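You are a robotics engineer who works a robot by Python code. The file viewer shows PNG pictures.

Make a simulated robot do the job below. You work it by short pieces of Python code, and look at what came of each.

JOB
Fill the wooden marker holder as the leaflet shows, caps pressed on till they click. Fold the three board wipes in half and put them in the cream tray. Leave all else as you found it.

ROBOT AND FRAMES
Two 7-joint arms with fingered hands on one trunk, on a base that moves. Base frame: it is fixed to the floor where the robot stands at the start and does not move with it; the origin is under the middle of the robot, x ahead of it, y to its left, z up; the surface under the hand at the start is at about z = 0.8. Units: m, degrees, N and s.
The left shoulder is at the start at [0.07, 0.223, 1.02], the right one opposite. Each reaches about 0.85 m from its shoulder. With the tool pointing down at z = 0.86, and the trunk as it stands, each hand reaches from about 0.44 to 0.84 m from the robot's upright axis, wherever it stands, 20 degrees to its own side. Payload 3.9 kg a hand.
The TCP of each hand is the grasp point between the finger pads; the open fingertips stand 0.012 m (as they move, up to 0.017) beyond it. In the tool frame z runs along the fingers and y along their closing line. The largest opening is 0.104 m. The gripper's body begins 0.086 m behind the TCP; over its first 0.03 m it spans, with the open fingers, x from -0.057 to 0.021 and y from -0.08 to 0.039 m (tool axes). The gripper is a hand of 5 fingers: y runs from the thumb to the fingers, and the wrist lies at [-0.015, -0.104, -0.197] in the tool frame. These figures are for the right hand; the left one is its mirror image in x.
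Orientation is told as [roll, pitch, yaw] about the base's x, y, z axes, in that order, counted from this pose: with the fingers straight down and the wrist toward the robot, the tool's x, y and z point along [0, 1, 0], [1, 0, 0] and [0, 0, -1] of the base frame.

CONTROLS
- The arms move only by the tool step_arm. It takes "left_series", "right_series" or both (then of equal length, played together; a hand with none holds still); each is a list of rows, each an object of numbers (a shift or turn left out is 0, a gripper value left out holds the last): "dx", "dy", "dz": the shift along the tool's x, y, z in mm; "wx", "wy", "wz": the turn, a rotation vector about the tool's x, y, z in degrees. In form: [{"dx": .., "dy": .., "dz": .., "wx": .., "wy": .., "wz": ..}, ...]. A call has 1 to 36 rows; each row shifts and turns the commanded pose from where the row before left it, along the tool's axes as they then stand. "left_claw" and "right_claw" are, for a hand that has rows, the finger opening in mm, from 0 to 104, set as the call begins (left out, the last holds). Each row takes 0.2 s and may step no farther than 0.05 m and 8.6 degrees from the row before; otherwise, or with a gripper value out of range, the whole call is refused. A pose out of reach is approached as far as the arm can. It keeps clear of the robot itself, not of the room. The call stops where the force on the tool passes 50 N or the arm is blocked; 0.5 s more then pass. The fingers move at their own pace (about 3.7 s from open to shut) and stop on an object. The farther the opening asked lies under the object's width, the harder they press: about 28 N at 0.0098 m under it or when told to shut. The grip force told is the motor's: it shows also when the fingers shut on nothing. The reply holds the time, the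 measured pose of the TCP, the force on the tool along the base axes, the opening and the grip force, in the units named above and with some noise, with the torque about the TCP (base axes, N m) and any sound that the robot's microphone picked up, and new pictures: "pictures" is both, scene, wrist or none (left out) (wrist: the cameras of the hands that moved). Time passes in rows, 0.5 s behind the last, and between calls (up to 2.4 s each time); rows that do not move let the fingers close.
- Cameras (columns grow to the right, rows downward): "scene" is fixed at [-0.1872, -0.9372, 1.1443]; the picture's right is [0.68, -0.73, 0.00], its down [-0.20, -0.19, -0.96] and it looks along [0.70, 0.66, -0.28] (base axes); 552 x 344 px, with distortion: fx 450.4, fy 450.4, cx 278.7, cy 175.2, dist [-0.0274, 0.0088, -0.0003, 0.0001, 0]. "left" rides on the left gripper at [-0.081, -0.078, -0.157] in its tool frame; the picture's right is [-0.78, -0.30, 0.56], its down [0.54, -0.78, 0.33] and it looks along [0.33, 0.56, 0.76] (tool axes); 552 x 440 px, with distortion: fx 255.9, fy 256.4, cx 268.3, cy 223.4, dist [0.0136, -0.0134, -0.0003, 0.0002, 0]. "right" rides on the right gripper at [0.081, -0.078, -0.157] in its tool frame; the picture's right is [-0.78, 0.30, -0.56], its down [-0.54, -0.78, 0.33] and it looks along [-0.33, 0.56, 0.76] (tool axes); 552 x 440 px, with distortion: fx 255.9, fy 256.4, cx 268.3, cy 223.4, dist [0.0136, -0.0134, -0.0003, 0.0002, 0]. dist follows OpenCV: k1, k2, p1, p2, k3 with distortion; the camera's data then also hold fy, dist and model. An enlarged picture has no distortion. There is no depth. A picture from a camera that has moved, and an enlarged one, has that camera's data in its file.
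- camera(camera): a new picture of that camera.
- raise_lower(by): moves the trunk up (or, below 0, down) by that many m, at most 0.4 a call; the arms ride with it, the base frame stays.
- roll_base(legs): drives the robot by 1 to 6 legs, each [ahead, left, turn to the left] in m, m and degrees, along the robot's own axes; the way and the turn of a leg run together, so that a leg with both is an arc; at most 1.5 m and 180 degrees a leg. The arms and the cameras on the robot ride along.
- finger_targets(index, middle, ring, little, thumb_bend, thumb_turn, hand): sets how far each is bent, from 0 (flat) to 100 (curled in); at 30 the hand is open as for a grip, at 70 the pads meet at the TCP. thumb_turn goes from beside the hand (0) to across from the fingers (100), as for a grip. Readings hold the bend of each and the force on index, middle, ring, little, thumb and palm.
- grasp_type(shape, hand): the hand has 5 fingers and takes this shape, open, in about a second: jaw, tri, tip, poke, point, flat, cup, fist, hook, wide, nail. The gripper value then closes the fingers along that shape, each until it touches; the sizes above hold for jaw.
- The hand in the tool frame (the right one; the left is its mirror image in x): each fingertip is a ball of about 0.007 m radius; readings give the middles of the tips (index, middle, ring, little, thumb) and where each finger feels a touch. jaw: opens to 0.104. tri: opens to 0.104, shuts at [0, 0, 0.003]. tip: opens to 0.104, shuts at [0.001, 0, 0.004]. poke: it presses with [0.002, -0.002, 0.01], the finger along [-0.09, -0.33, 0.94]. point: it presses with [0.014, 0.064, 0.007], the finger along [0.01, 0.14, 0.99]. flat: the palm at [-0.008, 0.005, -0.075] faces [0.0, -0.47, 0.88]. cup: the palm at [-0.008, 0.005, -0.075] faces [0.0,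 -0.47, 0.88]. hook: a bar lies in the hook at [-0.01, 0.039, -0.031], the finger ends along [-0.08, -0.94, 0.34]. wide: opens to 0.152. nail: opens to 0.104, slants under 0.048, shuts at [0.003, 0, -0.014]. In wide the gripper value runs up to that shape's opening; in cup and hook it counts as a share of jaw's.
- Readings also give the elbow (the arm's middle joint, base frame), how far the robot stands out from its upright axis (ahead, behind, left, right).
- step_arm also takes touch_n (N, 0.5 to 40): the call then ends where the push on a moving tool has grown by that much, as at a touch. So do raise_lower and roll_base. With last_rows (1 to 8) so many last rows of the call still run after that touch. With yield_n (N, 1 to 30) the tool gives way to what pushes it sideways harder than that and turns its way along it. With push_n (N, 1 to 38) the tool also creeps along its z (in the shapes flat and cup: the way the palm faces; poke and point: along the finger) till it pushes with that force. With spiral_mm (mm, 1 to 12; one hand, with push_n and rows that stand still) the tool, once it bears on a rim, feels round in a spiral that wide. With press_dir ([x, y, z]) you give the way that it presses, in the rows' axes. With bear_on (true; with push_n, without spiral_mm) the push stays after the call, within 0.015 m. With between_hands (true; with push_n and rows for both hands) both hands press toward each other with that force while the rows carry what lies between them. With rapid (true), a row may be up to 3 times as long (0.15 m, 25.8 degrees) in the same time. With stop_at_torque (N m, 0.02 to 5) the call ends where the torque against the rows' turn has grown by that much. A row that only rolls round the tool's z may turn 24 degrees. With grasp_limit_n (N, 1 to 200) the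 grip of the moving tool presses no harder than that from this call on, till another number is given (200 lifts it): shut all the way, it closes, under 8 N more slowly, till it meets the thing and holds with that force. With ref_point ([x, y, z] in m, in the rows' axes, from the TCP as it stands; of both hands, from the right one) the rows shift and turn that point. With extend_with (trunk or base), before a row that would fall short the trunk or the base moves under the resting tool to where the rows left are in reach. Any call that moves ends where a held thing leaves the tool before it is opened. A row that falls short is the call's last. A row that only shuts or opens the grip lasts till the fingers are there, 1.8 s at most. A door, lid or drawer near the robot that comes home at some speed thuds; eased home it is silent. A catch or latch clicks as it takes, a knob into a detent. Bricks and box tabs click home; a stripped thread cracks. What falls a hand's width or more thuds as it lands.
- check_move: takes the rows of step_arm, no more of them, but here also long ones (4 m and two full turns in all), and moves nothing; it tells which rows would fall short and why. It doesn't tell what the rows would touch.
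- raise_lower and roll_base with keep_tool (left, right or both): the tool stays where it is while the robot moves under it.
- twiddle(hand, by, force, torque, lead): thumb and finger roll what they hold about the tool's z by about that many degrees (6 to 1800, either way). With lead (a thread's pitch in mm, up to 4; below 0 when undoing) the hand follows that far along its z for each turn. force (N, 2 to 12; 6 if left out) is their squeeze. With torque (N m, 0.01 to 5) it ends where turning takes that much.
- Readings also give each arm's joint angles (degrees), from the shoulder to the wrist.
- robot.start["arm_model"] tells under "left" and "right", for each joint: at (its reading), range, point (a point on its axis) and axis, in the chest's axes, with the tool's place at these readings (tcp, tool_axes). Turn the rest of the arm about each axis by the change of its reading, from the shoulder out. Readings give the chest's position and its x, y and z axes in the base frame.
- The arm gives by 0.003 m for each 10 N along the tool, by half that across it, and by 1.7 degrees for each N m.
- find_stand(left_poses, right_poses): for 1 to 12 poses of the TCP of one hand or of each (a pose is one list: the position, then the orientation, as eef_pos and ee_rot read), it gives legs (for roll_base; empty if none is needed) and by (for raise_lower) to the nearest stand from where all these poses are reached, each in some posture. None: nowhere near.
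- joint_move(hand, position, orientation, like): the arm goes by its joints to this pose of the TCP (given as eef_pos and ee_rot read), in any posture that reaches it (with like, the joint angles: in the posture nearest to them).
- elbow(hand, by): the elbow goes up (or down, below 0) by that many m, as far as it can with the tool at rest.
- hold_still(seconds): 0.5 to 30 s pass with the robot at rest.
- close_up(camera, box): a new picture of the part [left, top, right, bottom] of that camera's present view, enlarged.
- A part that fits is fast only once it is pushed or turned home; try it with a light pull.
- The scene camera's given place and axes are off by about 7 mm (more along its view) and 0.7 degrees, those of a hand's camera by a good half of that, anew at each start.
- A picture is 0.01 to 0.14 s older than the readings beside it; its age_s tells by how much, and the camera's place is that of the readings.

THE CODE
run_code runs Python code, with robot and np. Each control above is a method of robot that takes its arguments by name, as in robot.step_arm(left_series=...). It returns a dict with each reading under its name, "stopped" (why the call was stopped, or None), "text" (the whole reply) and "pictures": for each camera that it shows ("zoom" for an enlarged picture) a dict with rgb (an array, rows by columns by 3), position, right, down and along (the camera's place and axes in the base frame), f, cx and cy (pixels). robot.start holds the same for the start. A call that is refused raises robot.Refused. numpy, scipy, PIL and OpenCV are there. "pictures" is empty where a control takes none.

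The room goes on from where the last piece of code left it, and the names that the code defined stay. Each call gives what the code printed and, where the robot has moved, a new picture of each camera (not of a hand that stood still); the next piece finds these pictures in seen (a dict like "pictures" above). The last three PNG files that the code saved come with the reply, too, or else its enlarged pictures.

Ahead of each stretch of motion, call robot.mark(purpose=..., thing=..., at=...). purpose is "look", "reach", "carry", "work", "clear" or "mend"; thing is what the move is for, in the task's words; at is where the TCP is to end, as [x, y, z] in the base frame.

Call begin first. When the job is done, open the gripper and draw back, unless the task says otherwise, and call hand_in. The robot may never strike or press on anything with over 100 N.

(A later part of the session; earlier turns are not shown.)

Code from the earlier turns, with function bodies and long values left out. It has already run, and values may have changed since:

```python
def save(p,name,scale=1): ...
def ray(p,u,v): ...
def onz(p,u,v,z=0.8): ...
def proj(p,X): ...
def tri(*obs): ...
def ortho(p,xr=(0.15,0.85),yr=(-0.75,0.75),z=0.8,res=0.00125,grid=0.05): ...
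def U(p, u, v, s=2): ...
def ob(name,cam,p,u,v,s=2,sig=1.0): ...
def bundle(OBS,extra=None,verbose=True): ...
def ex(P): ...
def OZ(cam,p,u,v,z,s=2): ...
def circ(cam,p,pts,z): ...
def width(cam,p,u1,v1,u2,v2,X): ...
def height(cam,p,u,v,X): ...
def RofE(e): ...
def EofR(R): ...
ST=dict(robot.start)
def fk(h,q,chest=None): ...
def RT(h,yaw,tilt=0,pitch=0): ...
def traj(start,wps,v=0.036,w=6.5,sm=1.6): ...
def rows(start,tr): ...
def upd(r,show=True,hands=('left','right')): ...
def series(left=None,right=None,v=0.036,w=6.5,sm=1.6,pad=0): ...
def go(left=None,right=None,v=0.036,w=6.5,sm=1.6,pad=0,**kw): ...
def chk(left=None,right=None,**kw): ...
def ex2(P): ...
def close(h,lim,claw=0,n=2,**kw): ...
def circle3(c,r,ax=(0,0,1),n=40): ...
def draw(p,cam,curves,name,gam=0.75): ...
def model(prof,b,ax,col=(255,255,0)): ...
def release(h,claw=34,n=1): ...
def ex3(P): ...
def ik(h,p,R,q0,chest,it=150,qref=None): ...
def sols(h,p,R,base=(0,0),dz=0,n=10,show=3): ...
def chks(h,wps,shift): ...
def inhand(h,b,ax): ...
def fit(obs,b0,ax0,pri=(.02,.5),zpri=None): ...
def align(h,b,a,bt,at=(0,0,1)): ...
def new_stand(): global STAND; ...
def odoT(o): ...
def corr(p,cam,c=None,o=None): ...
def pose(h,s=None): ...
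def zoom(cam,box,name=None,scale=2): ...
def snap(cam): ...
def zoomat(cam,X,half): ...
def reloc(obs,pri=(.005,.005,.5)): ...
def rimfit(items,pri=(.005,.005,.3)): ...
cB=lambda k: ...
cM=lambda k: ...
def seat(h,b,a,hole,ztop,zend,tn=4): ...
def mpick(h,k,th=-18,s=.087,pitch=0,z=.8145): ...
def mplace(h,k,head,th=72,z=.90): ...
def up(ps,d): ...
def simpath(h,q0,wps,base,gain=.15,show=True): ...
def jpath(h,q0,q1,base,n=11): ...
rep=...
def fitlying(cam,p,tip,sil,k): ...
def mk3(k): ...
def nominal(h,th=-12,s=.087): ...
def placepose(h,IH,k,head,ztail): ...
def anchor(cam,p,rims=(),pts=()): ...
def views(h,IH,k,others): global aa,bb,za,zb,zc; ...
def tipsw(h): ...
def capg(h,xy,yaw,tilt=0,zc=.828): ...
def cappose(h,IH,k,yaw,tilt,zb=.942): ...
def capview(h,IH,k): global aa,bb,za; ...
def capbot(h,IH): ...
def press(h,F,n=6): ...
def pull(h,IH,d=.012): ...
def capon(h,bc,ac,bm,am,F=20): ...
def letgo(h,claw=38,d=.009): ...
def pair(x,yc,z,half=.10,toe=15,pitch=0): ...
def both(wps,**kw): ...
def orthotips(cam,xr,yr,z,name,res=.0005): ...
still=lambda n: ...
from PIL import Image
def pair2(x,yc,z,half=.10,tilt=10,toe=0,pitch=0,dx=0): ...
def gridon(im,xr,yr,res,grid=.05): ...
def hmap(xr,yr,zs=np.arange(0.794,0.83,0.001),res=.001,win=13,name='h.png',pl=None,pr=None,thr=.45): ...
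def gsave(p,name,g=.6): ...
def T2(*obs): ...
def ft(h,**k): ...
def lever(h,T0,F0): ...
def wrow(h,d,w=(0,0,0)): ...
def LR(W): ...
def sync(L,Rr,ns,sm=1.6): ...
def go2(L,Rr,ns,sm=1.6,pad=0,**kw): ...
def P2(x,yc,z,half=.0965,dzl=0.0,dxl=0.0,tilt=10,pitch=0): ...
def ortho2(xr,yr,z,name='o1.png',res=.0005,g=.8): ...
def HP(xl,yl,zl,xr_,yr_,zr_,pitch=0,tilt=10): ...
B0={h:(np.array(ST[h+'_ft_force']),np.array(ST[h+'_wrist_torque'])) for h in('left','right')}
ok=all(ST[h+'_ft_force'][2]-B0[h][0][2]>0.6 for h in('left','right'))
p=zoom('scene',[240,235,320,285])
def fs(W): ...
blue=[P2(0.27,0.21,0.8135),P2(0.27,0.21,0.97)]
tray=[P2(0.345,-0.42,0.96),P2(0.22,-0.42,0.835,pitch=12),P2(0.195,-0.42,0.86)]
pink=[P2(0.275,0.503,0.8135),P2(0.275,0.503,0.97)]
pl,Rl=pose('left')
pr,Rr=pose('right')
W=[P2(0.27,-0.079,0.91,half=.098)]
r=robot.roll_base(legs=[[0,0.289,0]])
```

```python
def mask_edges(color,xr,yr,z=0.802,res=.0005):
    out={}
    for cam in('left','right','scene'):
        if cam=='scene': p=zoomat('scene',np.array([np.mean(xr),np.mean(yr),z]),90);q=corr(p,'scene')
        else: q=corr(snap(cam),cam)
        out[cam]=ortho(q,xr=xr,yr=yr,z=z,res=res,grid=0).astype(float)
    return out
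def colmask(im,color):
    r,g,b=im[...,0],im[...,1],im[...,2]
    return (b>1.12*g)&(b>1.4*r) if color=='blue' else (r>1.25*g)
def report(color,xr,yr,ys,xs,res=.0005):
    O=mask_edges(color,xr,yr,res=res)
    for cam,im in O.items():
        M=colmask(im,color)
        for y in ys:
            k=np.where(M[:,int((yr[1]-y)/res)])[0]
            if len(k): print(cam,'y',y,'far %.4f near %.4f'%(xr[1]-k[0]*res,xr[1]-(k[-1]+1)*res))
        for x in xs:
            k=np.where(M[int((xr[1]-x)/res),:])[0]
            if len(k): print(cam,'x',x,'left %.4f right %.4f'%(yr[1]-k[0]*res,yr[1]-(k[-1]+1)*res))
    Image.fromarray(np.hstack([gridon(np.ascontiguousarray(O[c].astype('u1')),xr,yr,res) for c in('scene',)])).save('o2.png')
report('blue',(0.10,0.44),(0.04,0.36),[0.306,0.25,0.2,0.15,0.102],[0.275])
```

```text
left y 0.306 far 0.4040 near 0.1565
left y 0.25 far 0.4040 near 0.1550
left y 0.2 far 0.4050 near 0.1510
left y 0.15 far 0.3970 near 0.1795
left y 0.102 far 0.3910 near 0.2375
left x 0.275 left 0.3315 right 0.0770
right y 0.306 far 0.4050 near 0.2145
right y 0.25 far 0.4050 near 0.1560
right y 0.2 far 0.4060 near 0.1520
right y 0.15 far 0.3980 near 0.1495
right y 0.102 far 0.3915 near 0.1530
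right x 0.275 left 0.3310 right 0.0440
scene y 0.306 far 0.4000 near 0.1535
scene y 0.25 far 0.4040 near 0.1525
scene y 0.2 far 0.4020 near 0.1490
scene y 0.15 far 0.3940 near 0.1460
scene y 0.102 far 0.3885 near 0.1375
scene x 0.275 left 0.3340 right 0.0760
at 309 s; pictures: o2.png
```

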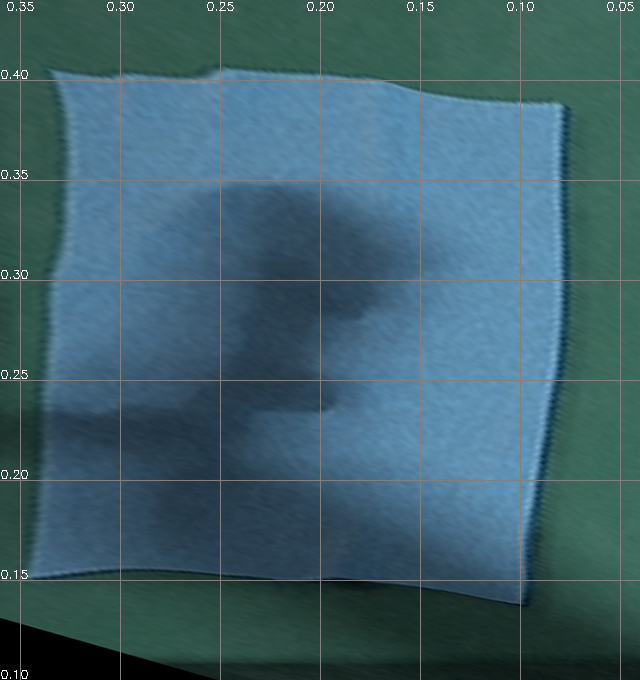

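```python
def GP(l,r_,z,yaw,pitch=0,tilt=10): return (np.array([l[0],l[1],z]),RT('left',yaw,tilt,pitch)),(np.array([r_[0],r_[1],z]),RT('right',yaw,tilt,pitch))
gl=(0.2812,0.307);gr=(0.2668,0.102)
robot.mark(purpose='reach',thing='blue board wipe',at=[0.2668,0.102,0.8135])
W=[GP(gl,gr,0.835,-4),GP(gl,gr,0.8155,-4)]
r=go2([w[0] for w in W],[w[1] for w in W],[3,2.5],sm=1.4)
B0={h:(np.array(ST[h+'_ft_force']),np.array(ST[h+'_wrist_torque'])) for h in('left','right')}
tipsw('left');tipsw('right')
r=robot.step_arm(left_series=still(4),right_series=still(4),push_n=2.5);upd(r)
for h in('left','right'): lever(h,B0[h][1],B0[h][0]);tipsw(h)
p=zoomat('left',pose('left')[0],100);gsave(p,'z1.png',.7)
p=zoomat('right',pose('right')[0],100);gsave(p,'z2.png',.7)
p=zoom('scene',[20,140,140,215]);gsave(p,'z3.png',.7)
```

```text
t 311.0 stopped: None base [-0.2401, 0.0442, -0.1] chest [-0.2662, 0.0456, 1.2325]
  left [0.2813, 0.3096, 0.8152] [-10.0, -0.2, -3.9] F [-0.4, 0.0, -0.5] T [-0.02, -0.07, -0.01] w 0.0597 g 0.0 ff [0.1, 0.0, 0.0, 0.0, 0.0, 0.0] 
     q [49.3, 53.6, -72.3, 90.0, 46.9, -38.9, 46.7] el [-0.065, 0.519, 1.099]
  right [0.2668, 0.1047, 0.8152] [9.8, -0.1, -3.8] F [0.9, -0.6, -0.1] T [0.09, 0.12, 0.08] w 0.0585 g 0.1 ff [0.0, 0.1, 0.1, 0.0, 0.1, 0.0] 
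     q [35.7, 1.8, -53.9, 80.3, 2.3, -72.8, 62.3] el [-0.029, -0.174, 0.972]
  extra {"left joints allow a turn about the tool's z of": [10.0, -150.0], "right joints allow a turn about the tool's z of": [40.0, -120.0]}
left [0.2818 0.3072 0.8152] [array([0.3177, 0.3041, 0.8116]), array([0.2785, 0.324 , 0.8597]), array([0.244 , 0.3093, 0.8116])]
right [0.2668 0.1024 0.8152] [array([0.3026, 0.1005, 0.8111]), array([0.2616, 0.0856, 0.8596]), array([0.2295, 0.1057, 0.8121])]
t 312.4 stopped: None base [-0.2401, 0.0442, -0.1] chest [-0.2669, 0.0455, 1.2326]
  left [0.2805, 0.3092, 0.8125] [-10.0, -0.1, -3.8] F [0.1, 0.7, 2.4] T [0.02, 0.02, -0.02] w 0.0597 g 0.0 ff [0.0, 0.0, 0.0, 0.0, 0.0, 0.0] 
     q [49.1, 53.3, -72.3, 89.6, 46.6, -38.7, 46.7] el [-0.065, 0.518, 1.098]
  right [0.2672, 0.105, 0.813] [9.8, -0.2, -3.9] F [0.5, -1.3, 2.8] T [0.09, 0.09, 0.08] w 0.0585 g 0.0 ff [0.1, 0.0, 0.1, 0.2, 0.4, 0.0] 
     q [35.6, 1.7, -54.0, 79.8, 2.0, -72.2, 62.4] el [-0.03, -0.173, 0.971]
  extra {'left_mean force': [-0.24, 0.25, 0.74], 'right_mean force': [0.72, -0.77, 0.94], 'right_touch': [None, None, None, None, [-0.0062, -0.0412, 0.0116]], "left joints allow a turn about the tool's z of": [10.0, -150.0], "right joints allow a turn about the tool's z of": [40.0, -120.0]}
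left dF [0.5 0.7 2.9] dT [ 0.04  0.09 -0.01] load at x = -0.0329
left [0.281  0.3068 0.8125] [array([0.3174, 0.304 , 0.809 ]), array([0.2778, 0.3236, 0.857 ]), array([0.2429, 0.3097, 0.8094])]
right dF [-0.4 -0.7  2.9] dT [ 0.   -0.03  0.  ] load at x = 0.0119
right [0.2672 0.1027 0.813 ] [array([0.303 , 0.1007, 0.809 ]), array([0.2619, 0.0859, 0.8574]), array([0.2299, 0.106 , 0.8098])]
at 312 s; pictures: scene, right, left, z1.png, z2.png, z3.png
```

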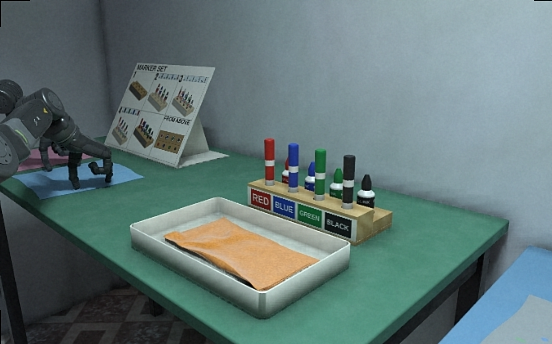

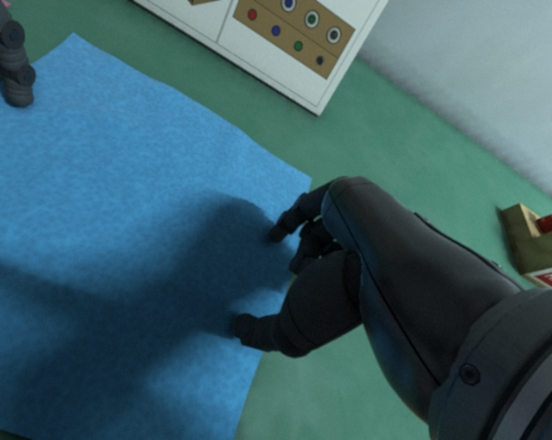

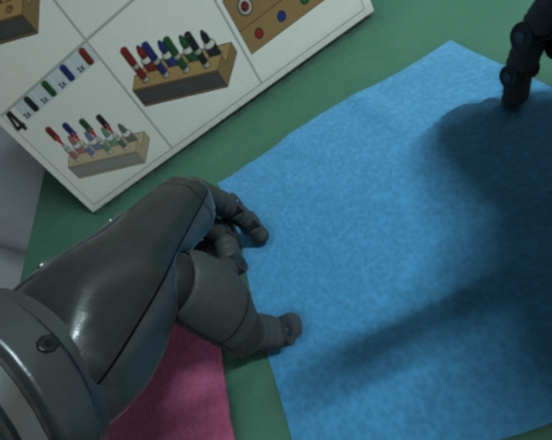

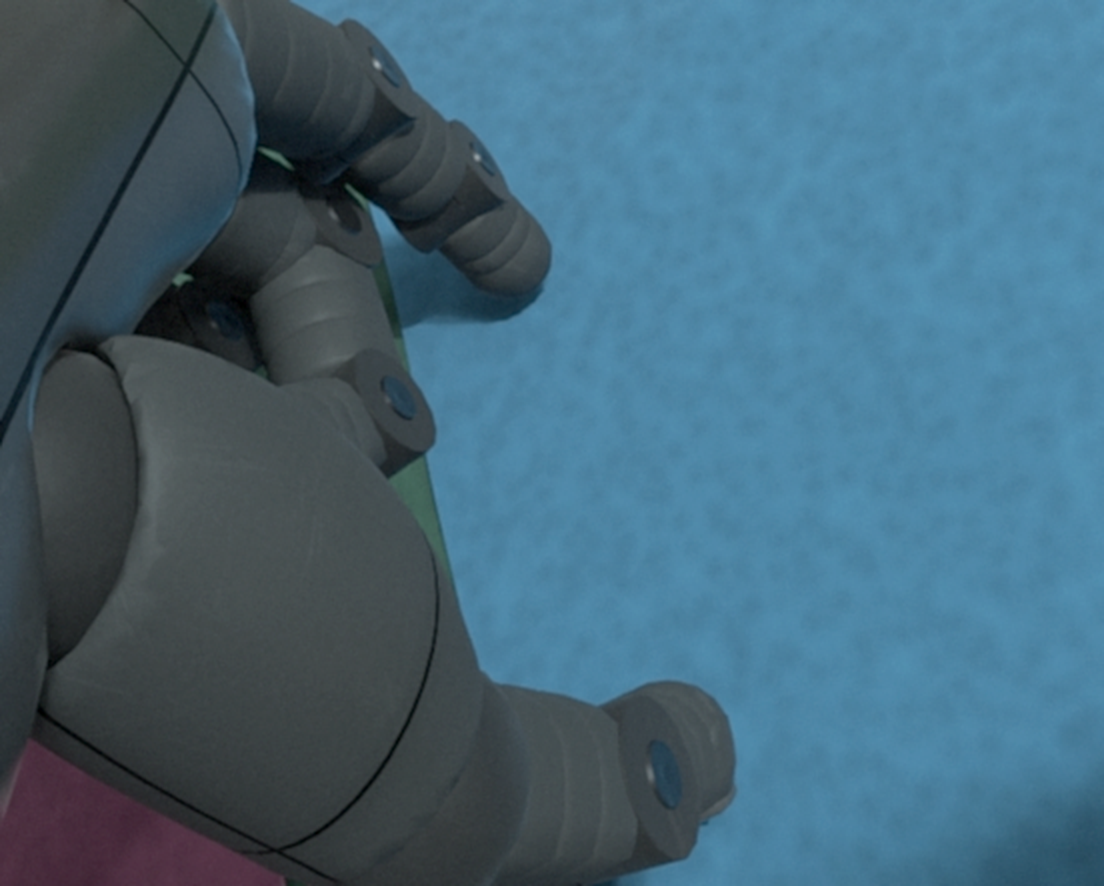

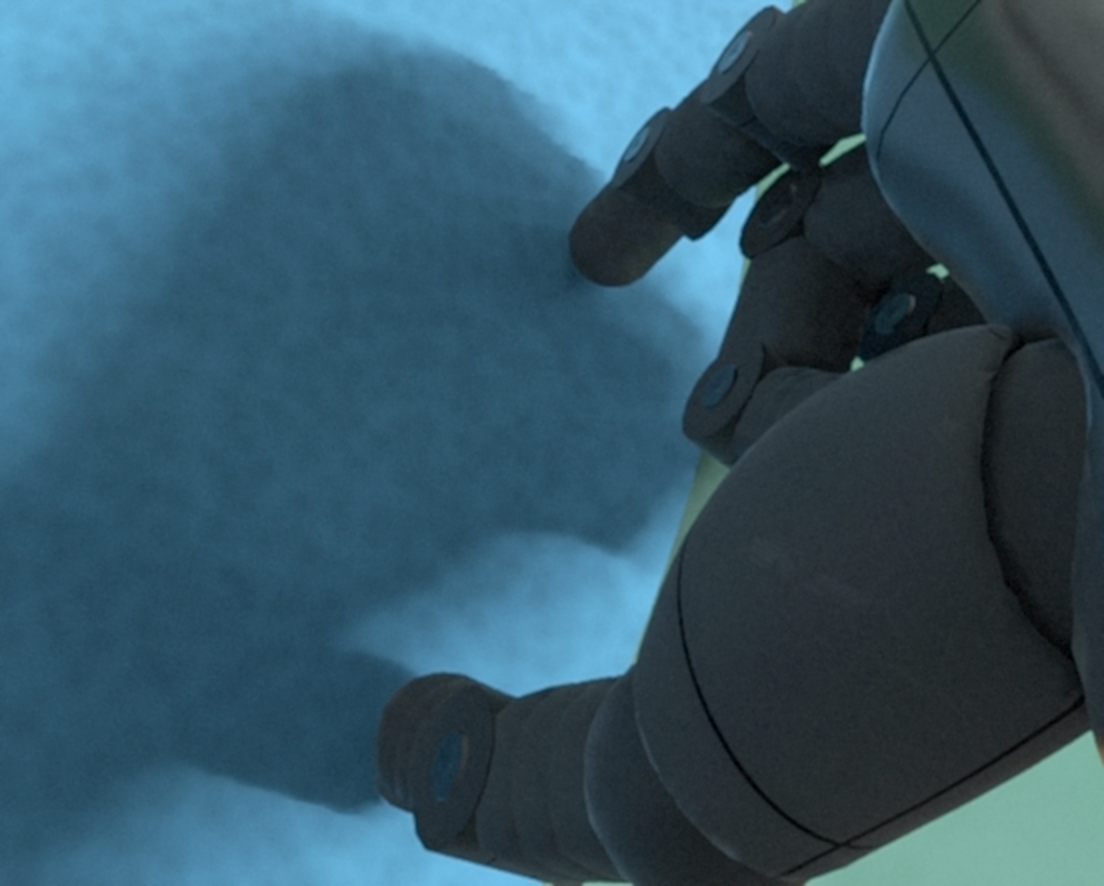

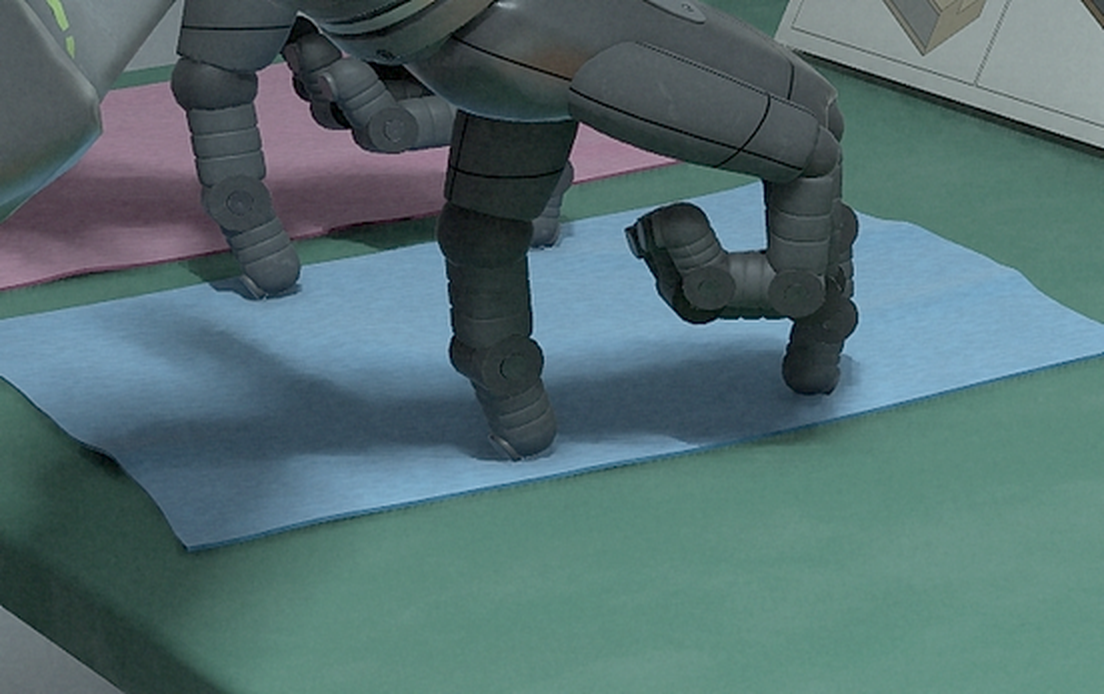

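```python
robot.mark(purpose='work',thing='blue board wipe',at=[0.2668,0.102,0.813])
r=robot.step_arm(left_series=[dict(wx=0.8)]+still(2),right_series=[dict(wx=0.4)]+still(2),push_n=2.5,grasp_limit_n=8);upd(r)
for h in('left','right'): lever(h,B0[h][1],B0[h][0]);tipsw(h)
r=robot.step_arm(left_series=still(2),right_series=still(2),left_claw=36,right_claw=36);upd(r)
for h in('left','right'): lever(h,B0[h][1],B0[h][0]);tipsw(h)
report('blue',(0.10,0.44),(0.04,0.36),[0.29,0.25,0.2,0.15,0.12],[])
ortho2((0.10,0.44),(0.04,0.38),0.802,res=.0006,g=.8)
p=zoom('scene',[20,140,140,215]);gsave(p,'z3.png',.7)
```

```text
t 313.4 stopped: None base [-0.2401, 0.0442, -0.1] chest [-0.2671, 0.0455, 1.2325]
  left [0.281, 0.3089, 0.8124] [-10.0, 0.5, -3.8] F [-1.1, 1.1, 2.6] T [-0.03, -0.19, 0.02] w 0.06 g 0.0 ff [0.1, 0.1, 0.0, 0.1, 0.1, 0.0] 
     q [49.5, 53.0, -72.4, 89.2, 47.6, -39.2, 46.1] el [-0.0629, 0.517, 1.098]
  right [0.267, 0.1053, 0.8131] [10.1, 0.0, -3.9] F [1.0, -0.9, 2.9] T [0.04, 0.0, 0.04] w 0.0603 g 0.0 ff [0.0, 0.1, 0.1, 0.1, 0.0, 0.1] 
     q [35.6, 1.7, -53.8, 79.8, 2.3, -72.1, 62.4] el [-0.03, -0.173, 0.971]
  extra {'left_mean force': [-0.81, 1.12, 2.81], 'right_mean force': [0.51, -1.12, 2.81], "left joints allow a turn about the tool's z of": [10.0, -150.0], "right joints allow a turn about the tool's z of": [40.0, -120.0]}
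left dF [-0.7  1.1  3.1] dT [-0.01 -0.12  0.03] load at x = 0.0412
left [0.2815 0.3065 0.8124] [array([0.3178, 0.3037, 0.8085]), array([0.2787, 0.3232, 0.857 ]), array([0.243 , 0.309 , 0.8099])]
right dF [ 0.1 -0.3  3. ] dT [-0.05 -0.12 -0.04] load at x = 0.0396
right [0.267  0.103  0.8131] [array([0.3028, 0.1011, 0.8089]), array([0.2619, 0.0859, 0.8574]), array([0.2297, 0.1063, 0.8101])]
t 314.7 stopped: None base [-0.2401, 0.0442, -0.1] chest [-0.267, 0.0454, 1.2325]
  left [0.28, 0.3085, 0.8117] [-10.1, 0.7, -3.8] F [-0.8, -0.1, 1.9] T [-0.04, -0.04, -0.03] w 0.0273 g 2.6 ff [0.0, 0.1, 0.1, 0.0, 0.0, 0.0] 
     q [49.5, 53.1, -72.5, 89.2, 47.9, -39.2, 45.9] el [-0.064, 0.517, 1.098]
  right [0.2665, 0.1052, 0.8121] [10.1, 0.2, -3.9] F [0.4, -0.7, 1.8] T [0.07, 0.05, 0.05] w 0.0285 g 2.4 ff [0.0, 0.0, 0.1, 0.0, 0.1, 0.0] 
     q [35.6, 1.7, -53.8, 79.7, 2.5, -72.1, 62.3] el [-0.03, -0.173, 0.971]
  extra {'left_mean force': [0.36, 0.27, 2.38], 'right_mean force': [1.57, -0.64, 2.47], "left joints allow a turn about the tool's z of": [10.0, -150.0], "right joints allow a turn about the tool's z of": [40.0, -120.0]}
left dF [-0.4 -0.1  2.4] dT [-0.02  0.03 -0.02] load at x = -0.0107
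left [0.2805 0.3061 0.8117] [array([0.2966, 0.3034, 0.8083]), array([0.2781, 0.3249, 0.8643]), array([0.2622, 0.3064, 0.8107])]
right dF [-0.5 -0.1  1.9] dT [-0.02 -0.07 -0.03] load at x = 0.0397
right [0.2665 0.1029 0.8121] [array([0.2825, 0.1032, 0.809 ]), array([0.2623, 0.0859, 0.8637]), array([0.2495, 0.1048, 0.8116])]
left y 0.29 far 0.3780 near 0.1695
left y 0.25 far 0.3795 near 0.1640
left y 0.2 far 0.3815 near 0.1690
left y 0.15 far 0.3730 near 0.2220
left y 0.12 far 0.3680 near 0.2525
right y 0.29 far 0.3795 near 0.2775
right y 0.25 far 0.3805 near 0.2230
right y 0.2 far 0.3830 near 0.1650
right y 0.15 far 0.3745 near 0.1665
right y 0.12 far 0.3695 near 0.1640
scene y 0.29 far 0.3740 near 0.1610
scene y 0.25 far 0.3240 near 0.1615
scene y 0.2 far 0.3795 near 0.1605
scene y 0.15 far 0.3710 near 0.1630
scene y 0.12 far 0.3660 near 0.1605
at 315 s; pictures: scene, right, left, o2.png, o1.png, z3.png
```

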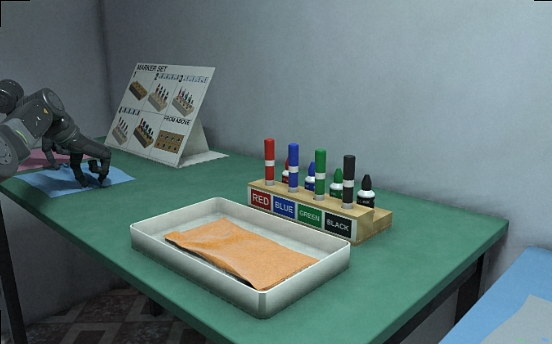

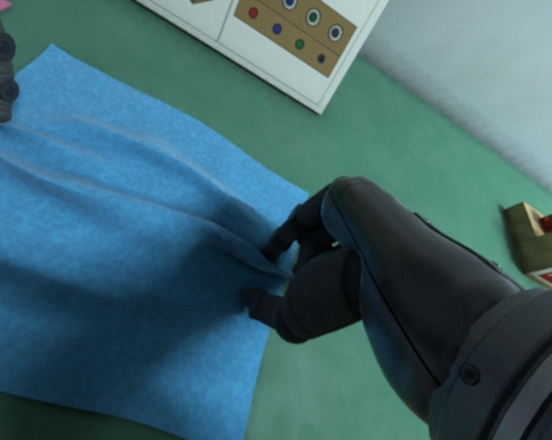

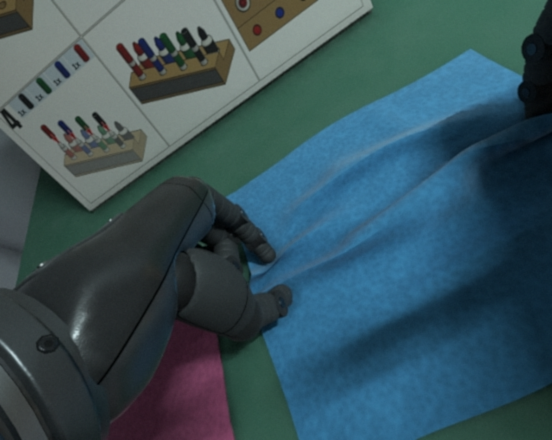

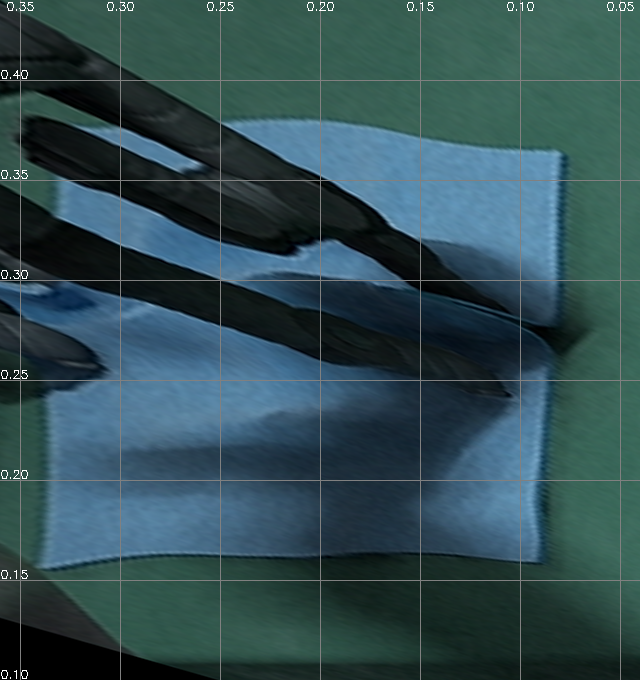

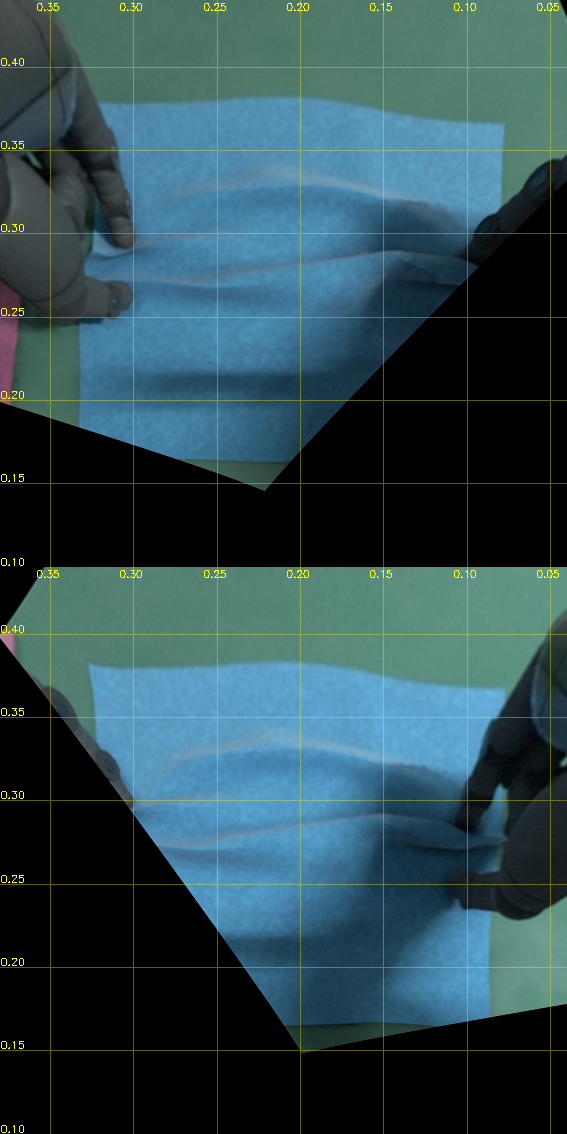

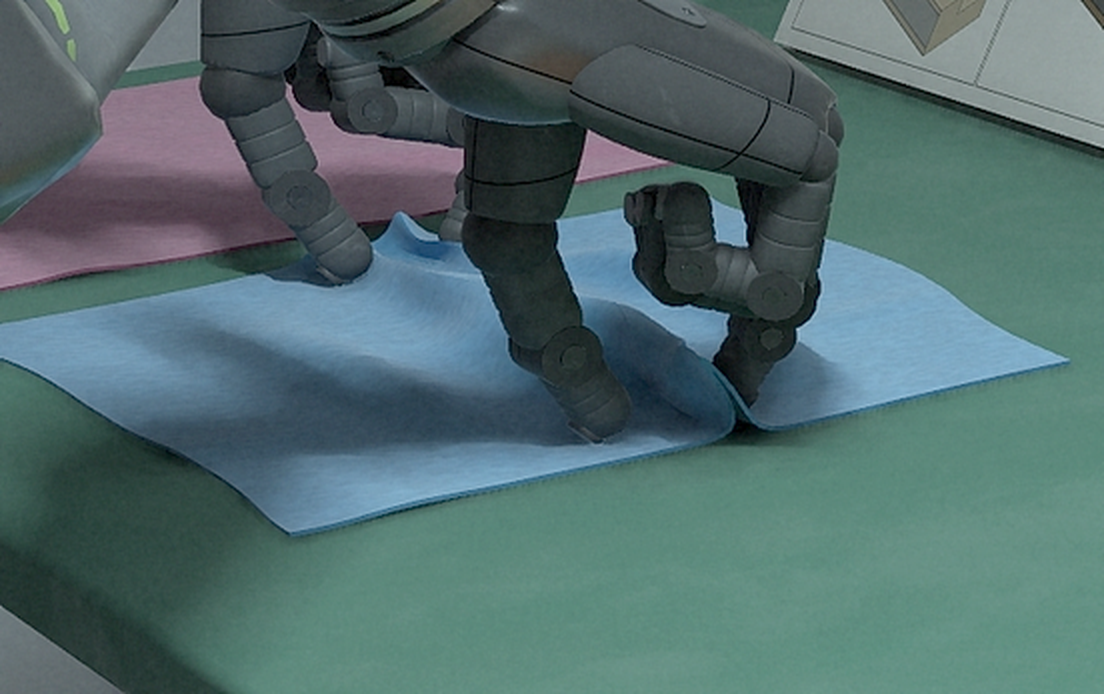

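```python
p=zoomat('left',pose('left')[0],55);gsave(p,'z1.png',.6)
p=zoomat('right',pose('right')[0],55);gsave(p,'z2.png',.6)
zs_=zoom('scene',[40,150,90,181]);gsave(zs_,'z3.png',.7)
```

```text
at 315 s; pictures: z1.png, z2.png, z3.png
```

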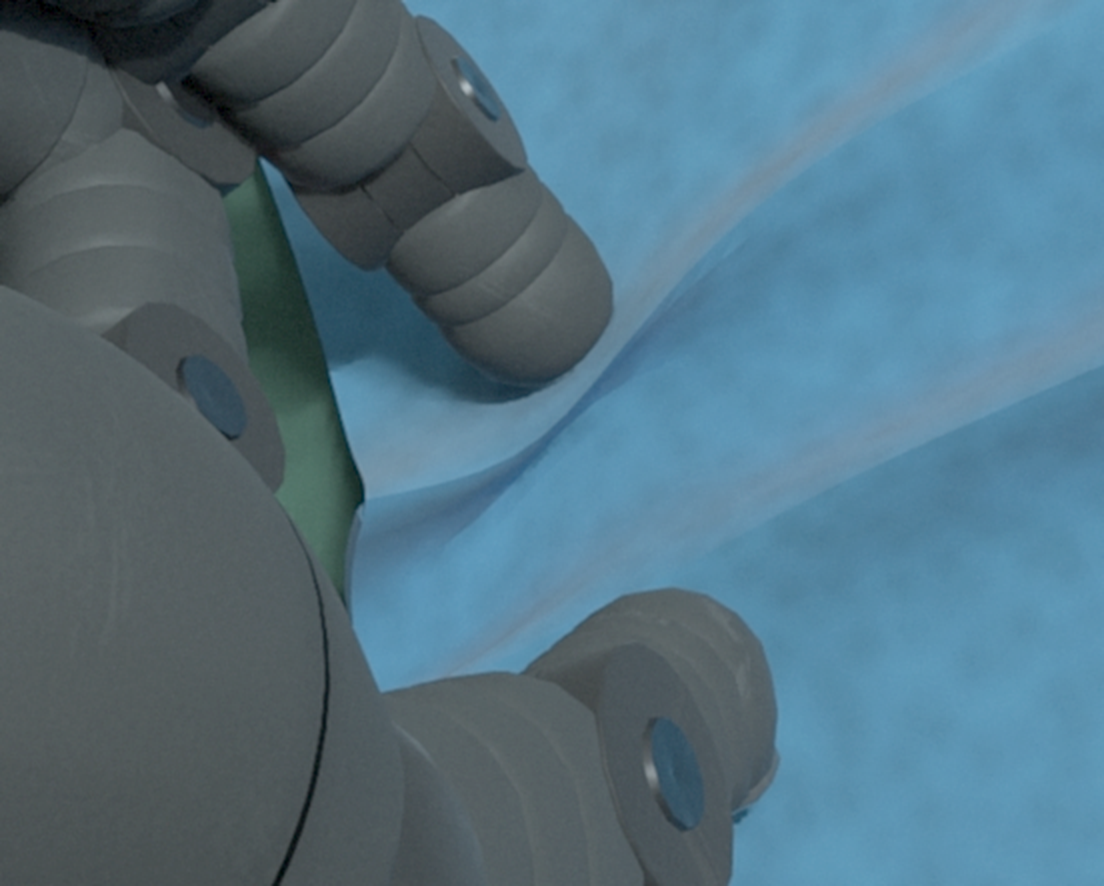

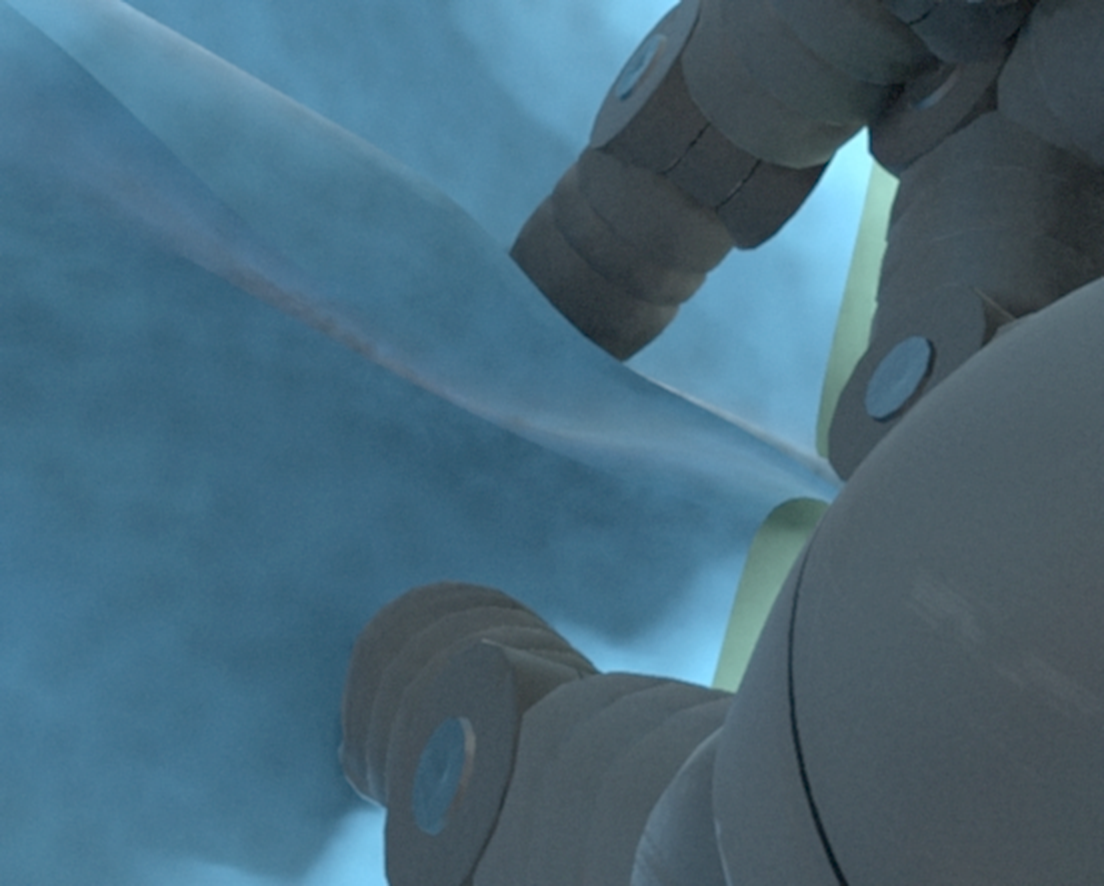

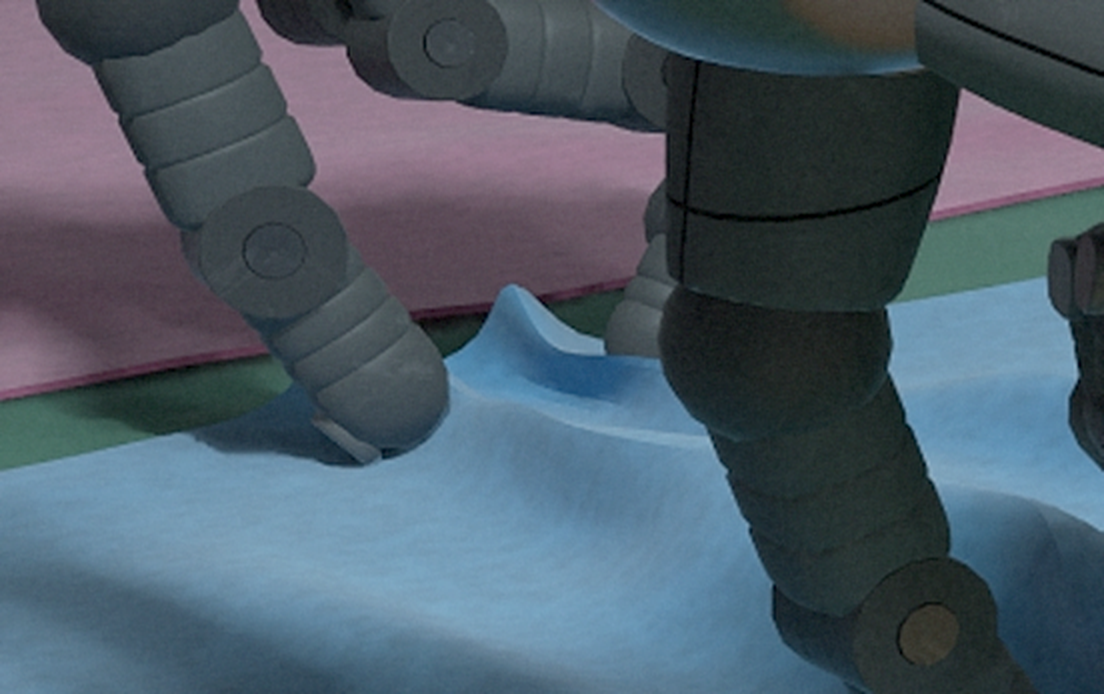

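```python
r=close('right',8,n=2);tipsw('right')
p=zoomat('right',pose('right')[0],55);gsave(p,'z2.png',.6)
pl,Rl=pose('left');pr,Rr=pose('right')
R=RT('left',-4,10)
r=go2([(pl+[0,0,0.007],R),(np.array([0.278,0.305,0.8185]),R)],[(pr+[0,0,0.010],Rr),(pr+[0,0,0.032],Rr)],[1.5,3],sm=1.2,left_claw=62);tipsw('left');tipsw('right')
report('blue',(0.10,0.44),(0.04,0.36),[0.305,0.29,0.25,0.2,0.15,0.12],[0.2,0.35])
ortho2((0.10,0.44),(0.04,0.38),0.802,res=.0006,g=.8)
zs_=zoom('scene',[20,140,140,215]);gsave(zs_,'z3.png',.7)
zl=zoomat('left',pose('left')[0],90);gsave(zl,'z1.png',.6)
```

```text
t 315.9 stopped: None base [-0.2401, 0.0442, -0.1] chest [-0.2669, 0.0453, 1.2325]
  right [0.2669, 0.1051, 0.8122] [10.1, 0.2, -3.9] F [0.2, -0.5, 0.8] T [0.03, 0.06, 0.04] w 0.0165 g 5.4 ff [0.1, 0.0, 0.1, 0.0, 0.0, 0.0] 
     q [35.6, 1.7, -53.8, 79.7, 2.5, -72.1, 62.3] el [-0.03, -0.173, 0.971]
  extra {'left_mean force': [-0.65, -0.56, 2.33], 'right_mean force': [0.2, -0.28, 1.22], "right joints allow a turn about the tool's z of": [40.0, -120.0]}
   tips [[0.0002, 0.009, 0.003], [-0.0075, -0.0034, -0.056], [-0.0251, -0.0047, -0.0633], [-0.0369, -0.006, -0.0692], [0.0011, -0.0122, 0.0006]] [69.0, 99.0, 100.0, 100.0, 64.0, 100.0]
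right [0.2669 0.1028 0.8122] [array([0.2759, 0.1028, 0.8093]), array([0.2625, 0.0858, 0.866 ]), array([0.2548, 0.1048, 0.8118])]
t 318.0 stopped: None base [-0.2401, 0.0442, -0.1] chest [-0.2663, 0.0457, 1.2325]
  left [0.2775, 0.3082, 0.8174] [-9.7, 0.4, -3.8] F [-0.2, -0.1, -0.3] T [0.01, -0.05, -0.01] w 0.0648 g 0.1 ff [0.1, 0.1, 0.0, 0.1, 0.0, 0.0] 
     q [49.4, 53.8, -72.1, 91.0, 46.7, -40.2, 47.1] el [-0.066, 0.52, 1.1]
  right [0.267, 0.1057, 0.8443] [10.1, 0.2, -3.9] F [0.4, -0.7, -0.3] T [0.11, 0.04, 0.07] w 0.0093 g 7.8 ff [0.0, 0.0, 0.0, 0.0, 0.0, 0.0] 
     q [37.0, 1.7, -52.4, 83.8, 3.7, -77.2, 61.0] el [-0.023, -0.173, 0.977]
  extra {"left joints allow a turn about the tool's z of": [10.0, -150.0], "right joints allow a turn about the tool's z of": [40.0, -130.0]}
left [0.278  0.3058 0.8174] [array([0.316 , 0.3021, 0.8134]), array([0.2762, 0.3215, 0.8617]), array([0.2388, 0.3081, 0.8147])]
right [0.267  0.1034 0.8443] [array([0.2739, 0.1058, 0.8416]), array([0.2641, 0.0855, 0.9003]), array([0.2589, 0.1048, 0.8435])]
left y 0.305 far 0.3895 near 0.1710
left y 0.29 far 0.3870 near 0.1660
left y 0.25 far 0.3830 near 0.1670
left y 0.2 far 0.3800 near 0.1680
left y 0.15 far 0.3675 near 0.2165
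left y 0.12 far 0.3570 near 0.2470
left x 0.2 left 0.3280 right 0.1660
left x 0.35 left 0.3590 right 0.0865
right y 0.305 far 0.3915 near 0.2830
right y 0.29 far 0.3890 near 0.2615
right y 0.25 far 0.3845 near 0.2060
right y 0.2 far 0.3815 near 0.1700
right y 0.15 far 0.3690 near 0.1750
right y 0.12 far 0.3590 near 0.1755
right x 0.2 left 0.2455 right 0.0815
right x 0.35 left 0.3545 right 0.0420
scene y 0.305 far 0.3825 near 0.1585
scene y 0.29 far 0.3850 near 0.1615
scene y 0.25 far 0.3805 near 0.1645
scene y 0.2 far 0.3775 near 0.1660
scene y 0.15 far 0.3645 near 0.1710
scene y 0.12 far 0.3545 near 0.1720
scene x 0.2 left 0.3320 right 0.0875
scene x 0.35 left 0.3180 right 0.0975
at 319 s; pictures: scene, right, left, o1.png, z3.png, z1.png
```

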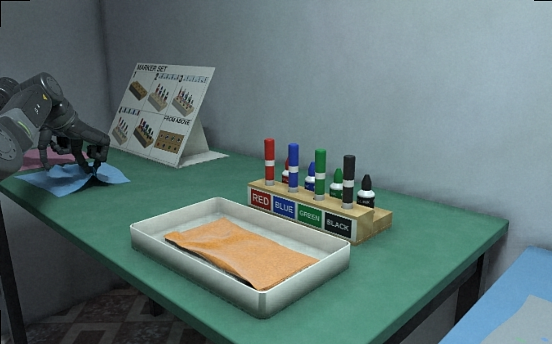

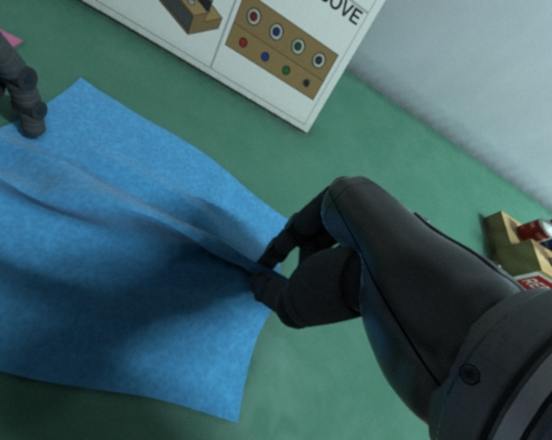

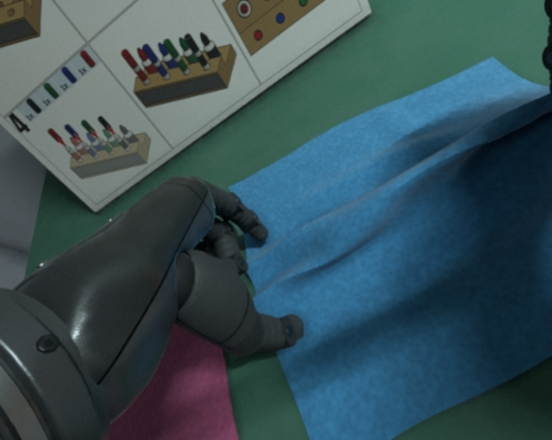

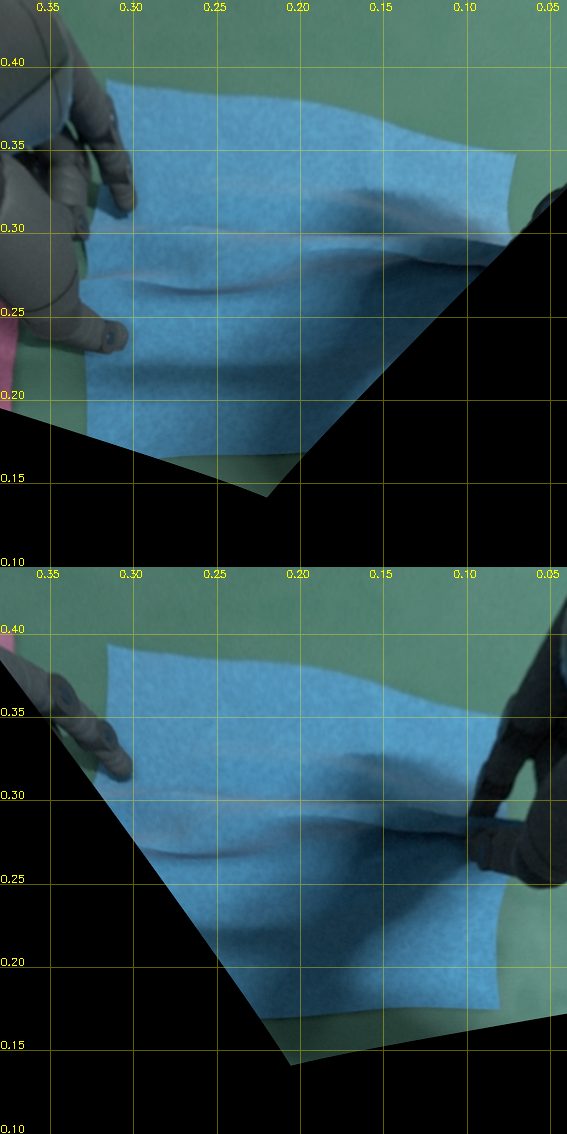

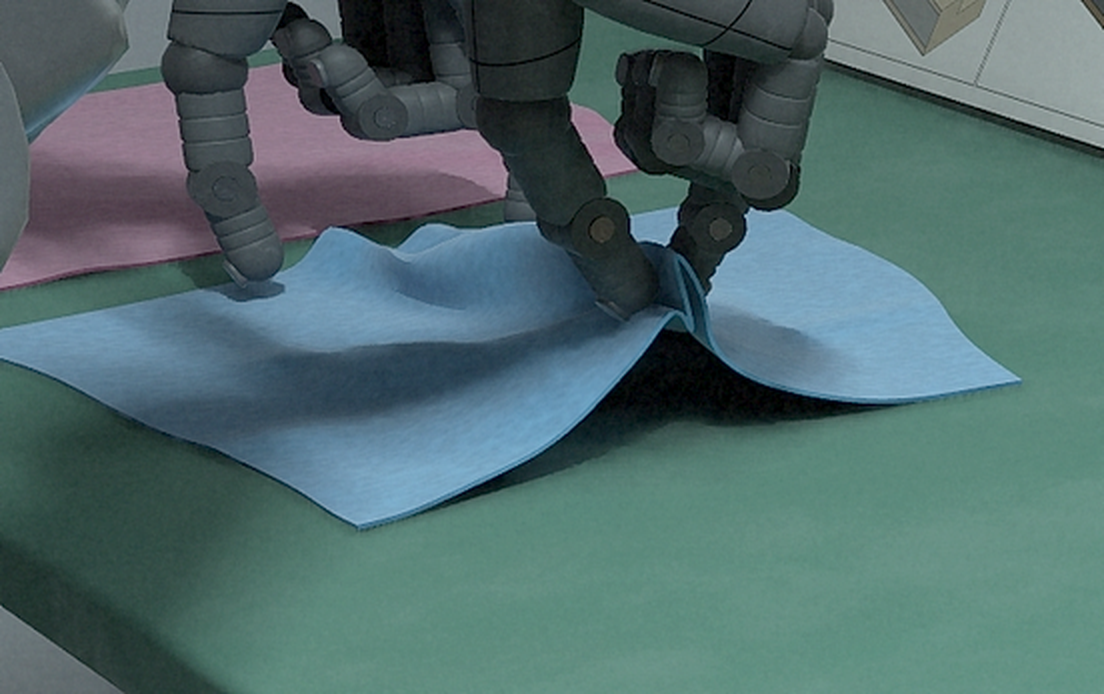

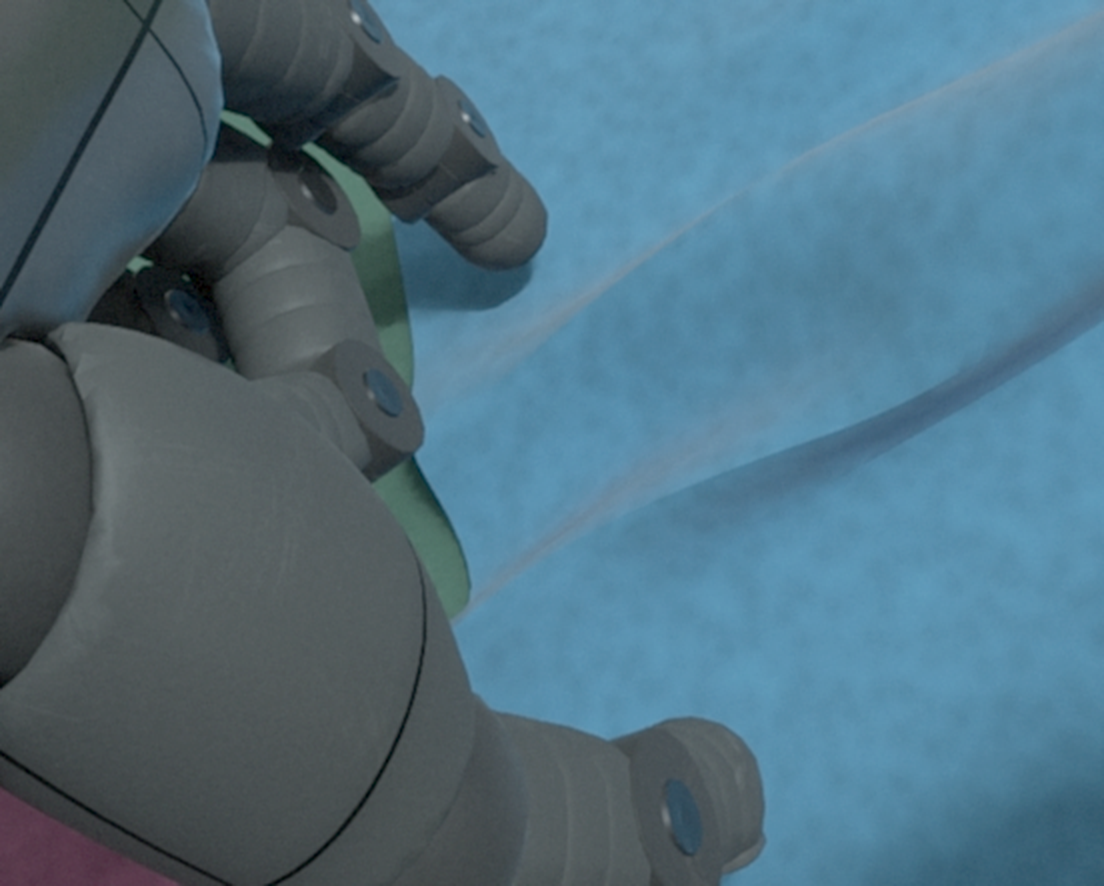

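```python
robot.mark(purpose='reach',thing='blue board wipe',at=[0.277,0.301,0.8125])
pl,Rl=pose('left')
r=go(left=[(np.array([0.2772,0.301,0.8165]),Rl,0.006),(np.array([0.2772,0.301,0.8124]),Rl,0.004)],left_claw=57,sm=1.0);tipsw('left');lever('left',B0['left'][1],B0['left'][0])
r=close('left',8,n=4);tipsw('left')
report('blue',(0.10,0.44),(0.04,0.36),[0.29,0.25,0.2,0.15,0.12],[])
ortho2((0.10,0.44),(0.04,0.38),0.802,res=.0006,g=.8)
zs_=zoom('scene',[30,140,110,190]);gsave(zs_,'z3.png',.7)
zl=zoomat('left',pose('left')[0],55);gsave(zl,'z1.png',.6)
```

```text
t 320.2 stopped: None base [-0.2401, 0.0442, -0.1] chest [-0.2663, 0.0457, 1.2325]
  left [0.277, 0.303, 0.8127] [-9.7, 0.4, -3.8] F [-0.2, 0.0, -0.2] T [0.0, -0.04, -0.01] w 0.0513 g 0.1 ff [0.0, 0.0, 0.0, 0.0, 0.1, 0.1] 
     q [48.8, 53.0, -72.0, 90.8, 45.5, -40.3, 48.0] el [-0.065, 0.517, 1.096]
  extra {"left joints allow a turn about the tool's z of": [10.0, -150.0]}
left [0.2775 0.3006 0.8127] [array([0.3087, 0.2979, 0.8087]), array([0.2752, 0.3159, 0.8595]), array([0.2437, 0.3031, 0.8107])]
left dF [0.2 0.  0.3] dT [0.02 0.03 0.  ] load at x = -0.0644
t 324.0 stopped: None base [-0.2401, 0.0442, -0.1] chest [-0.2667, 0.0454, 1.2325]
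  left [0.2768, 0.3029, 0.8133] [-9.7, 0.4, -3.8] F [-0.9, -0.1, 2.7] T [-0.01, -0.03, 0.0] w 0.0 g 8.3 ff [0.0, 0.0, 0.0, 0.0, 0.0, 0.1] 
     q [48.9, 53.0, -72.0, 90.8, 45.6, -40.3, 47.9] el [-0.065, 0.517, 1.097]
  extra {'left_mean force': [-0.24, -0.12, 1.5], 'right_mean force': [0.35, -0.56, -0.32], "left joints allow a turn about the tool's z of": [10.0, -150.0]}
   tips [[-0.0021, 0.0039, 0.0038], [0.008, -0.0031, -0.0586], [0.0251, -0.0053, -0.0637], [0.0355, -0.0055, -0.0699], [0.0002, -0.0086, 0.0037]] [69.0, 100.0, 100.0, 100.0, 70.0, 100.0]
left [0.2773 0.3005 0.8133] [array([0.2809, 0.2976, 0.8099]), array([0.2758, 0.3184, 0.8697]), array([0.2686, 0.3007, 0.8097])]
left y 0.29 far 0.3690 near 0.1725
left y 0.25 far 0.3685 near 0.1735
left y 0.2 far 0.3690 near 0.1725
left y 0.15 far 0.3600 near 0.2125
left y 0.12 far 0.3540 near 0.2435
right y 0.29 far 0.3705 near 0.2610
right y 0.25 far 0.3705 near 0.2060
right y 0.2 far 0.3710 near 0.1740
right y 0.15 far 0.3615 near 0.1765
right y 0.12 far 0.3555 near 0.1760
scene y 0.29 far 0.3550 near 0.1700
scene y 0.25 far 0.3665 near 0.1710
scene y 0.2 far 0.3670 near 0.1695
scene y 0.15 far 0.3580 near 0.1730
scene y 0.12 far 0.3520 near 0.1725
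at 324 s; pictures: scene, left, o1.png, z3.png, z1.png
```

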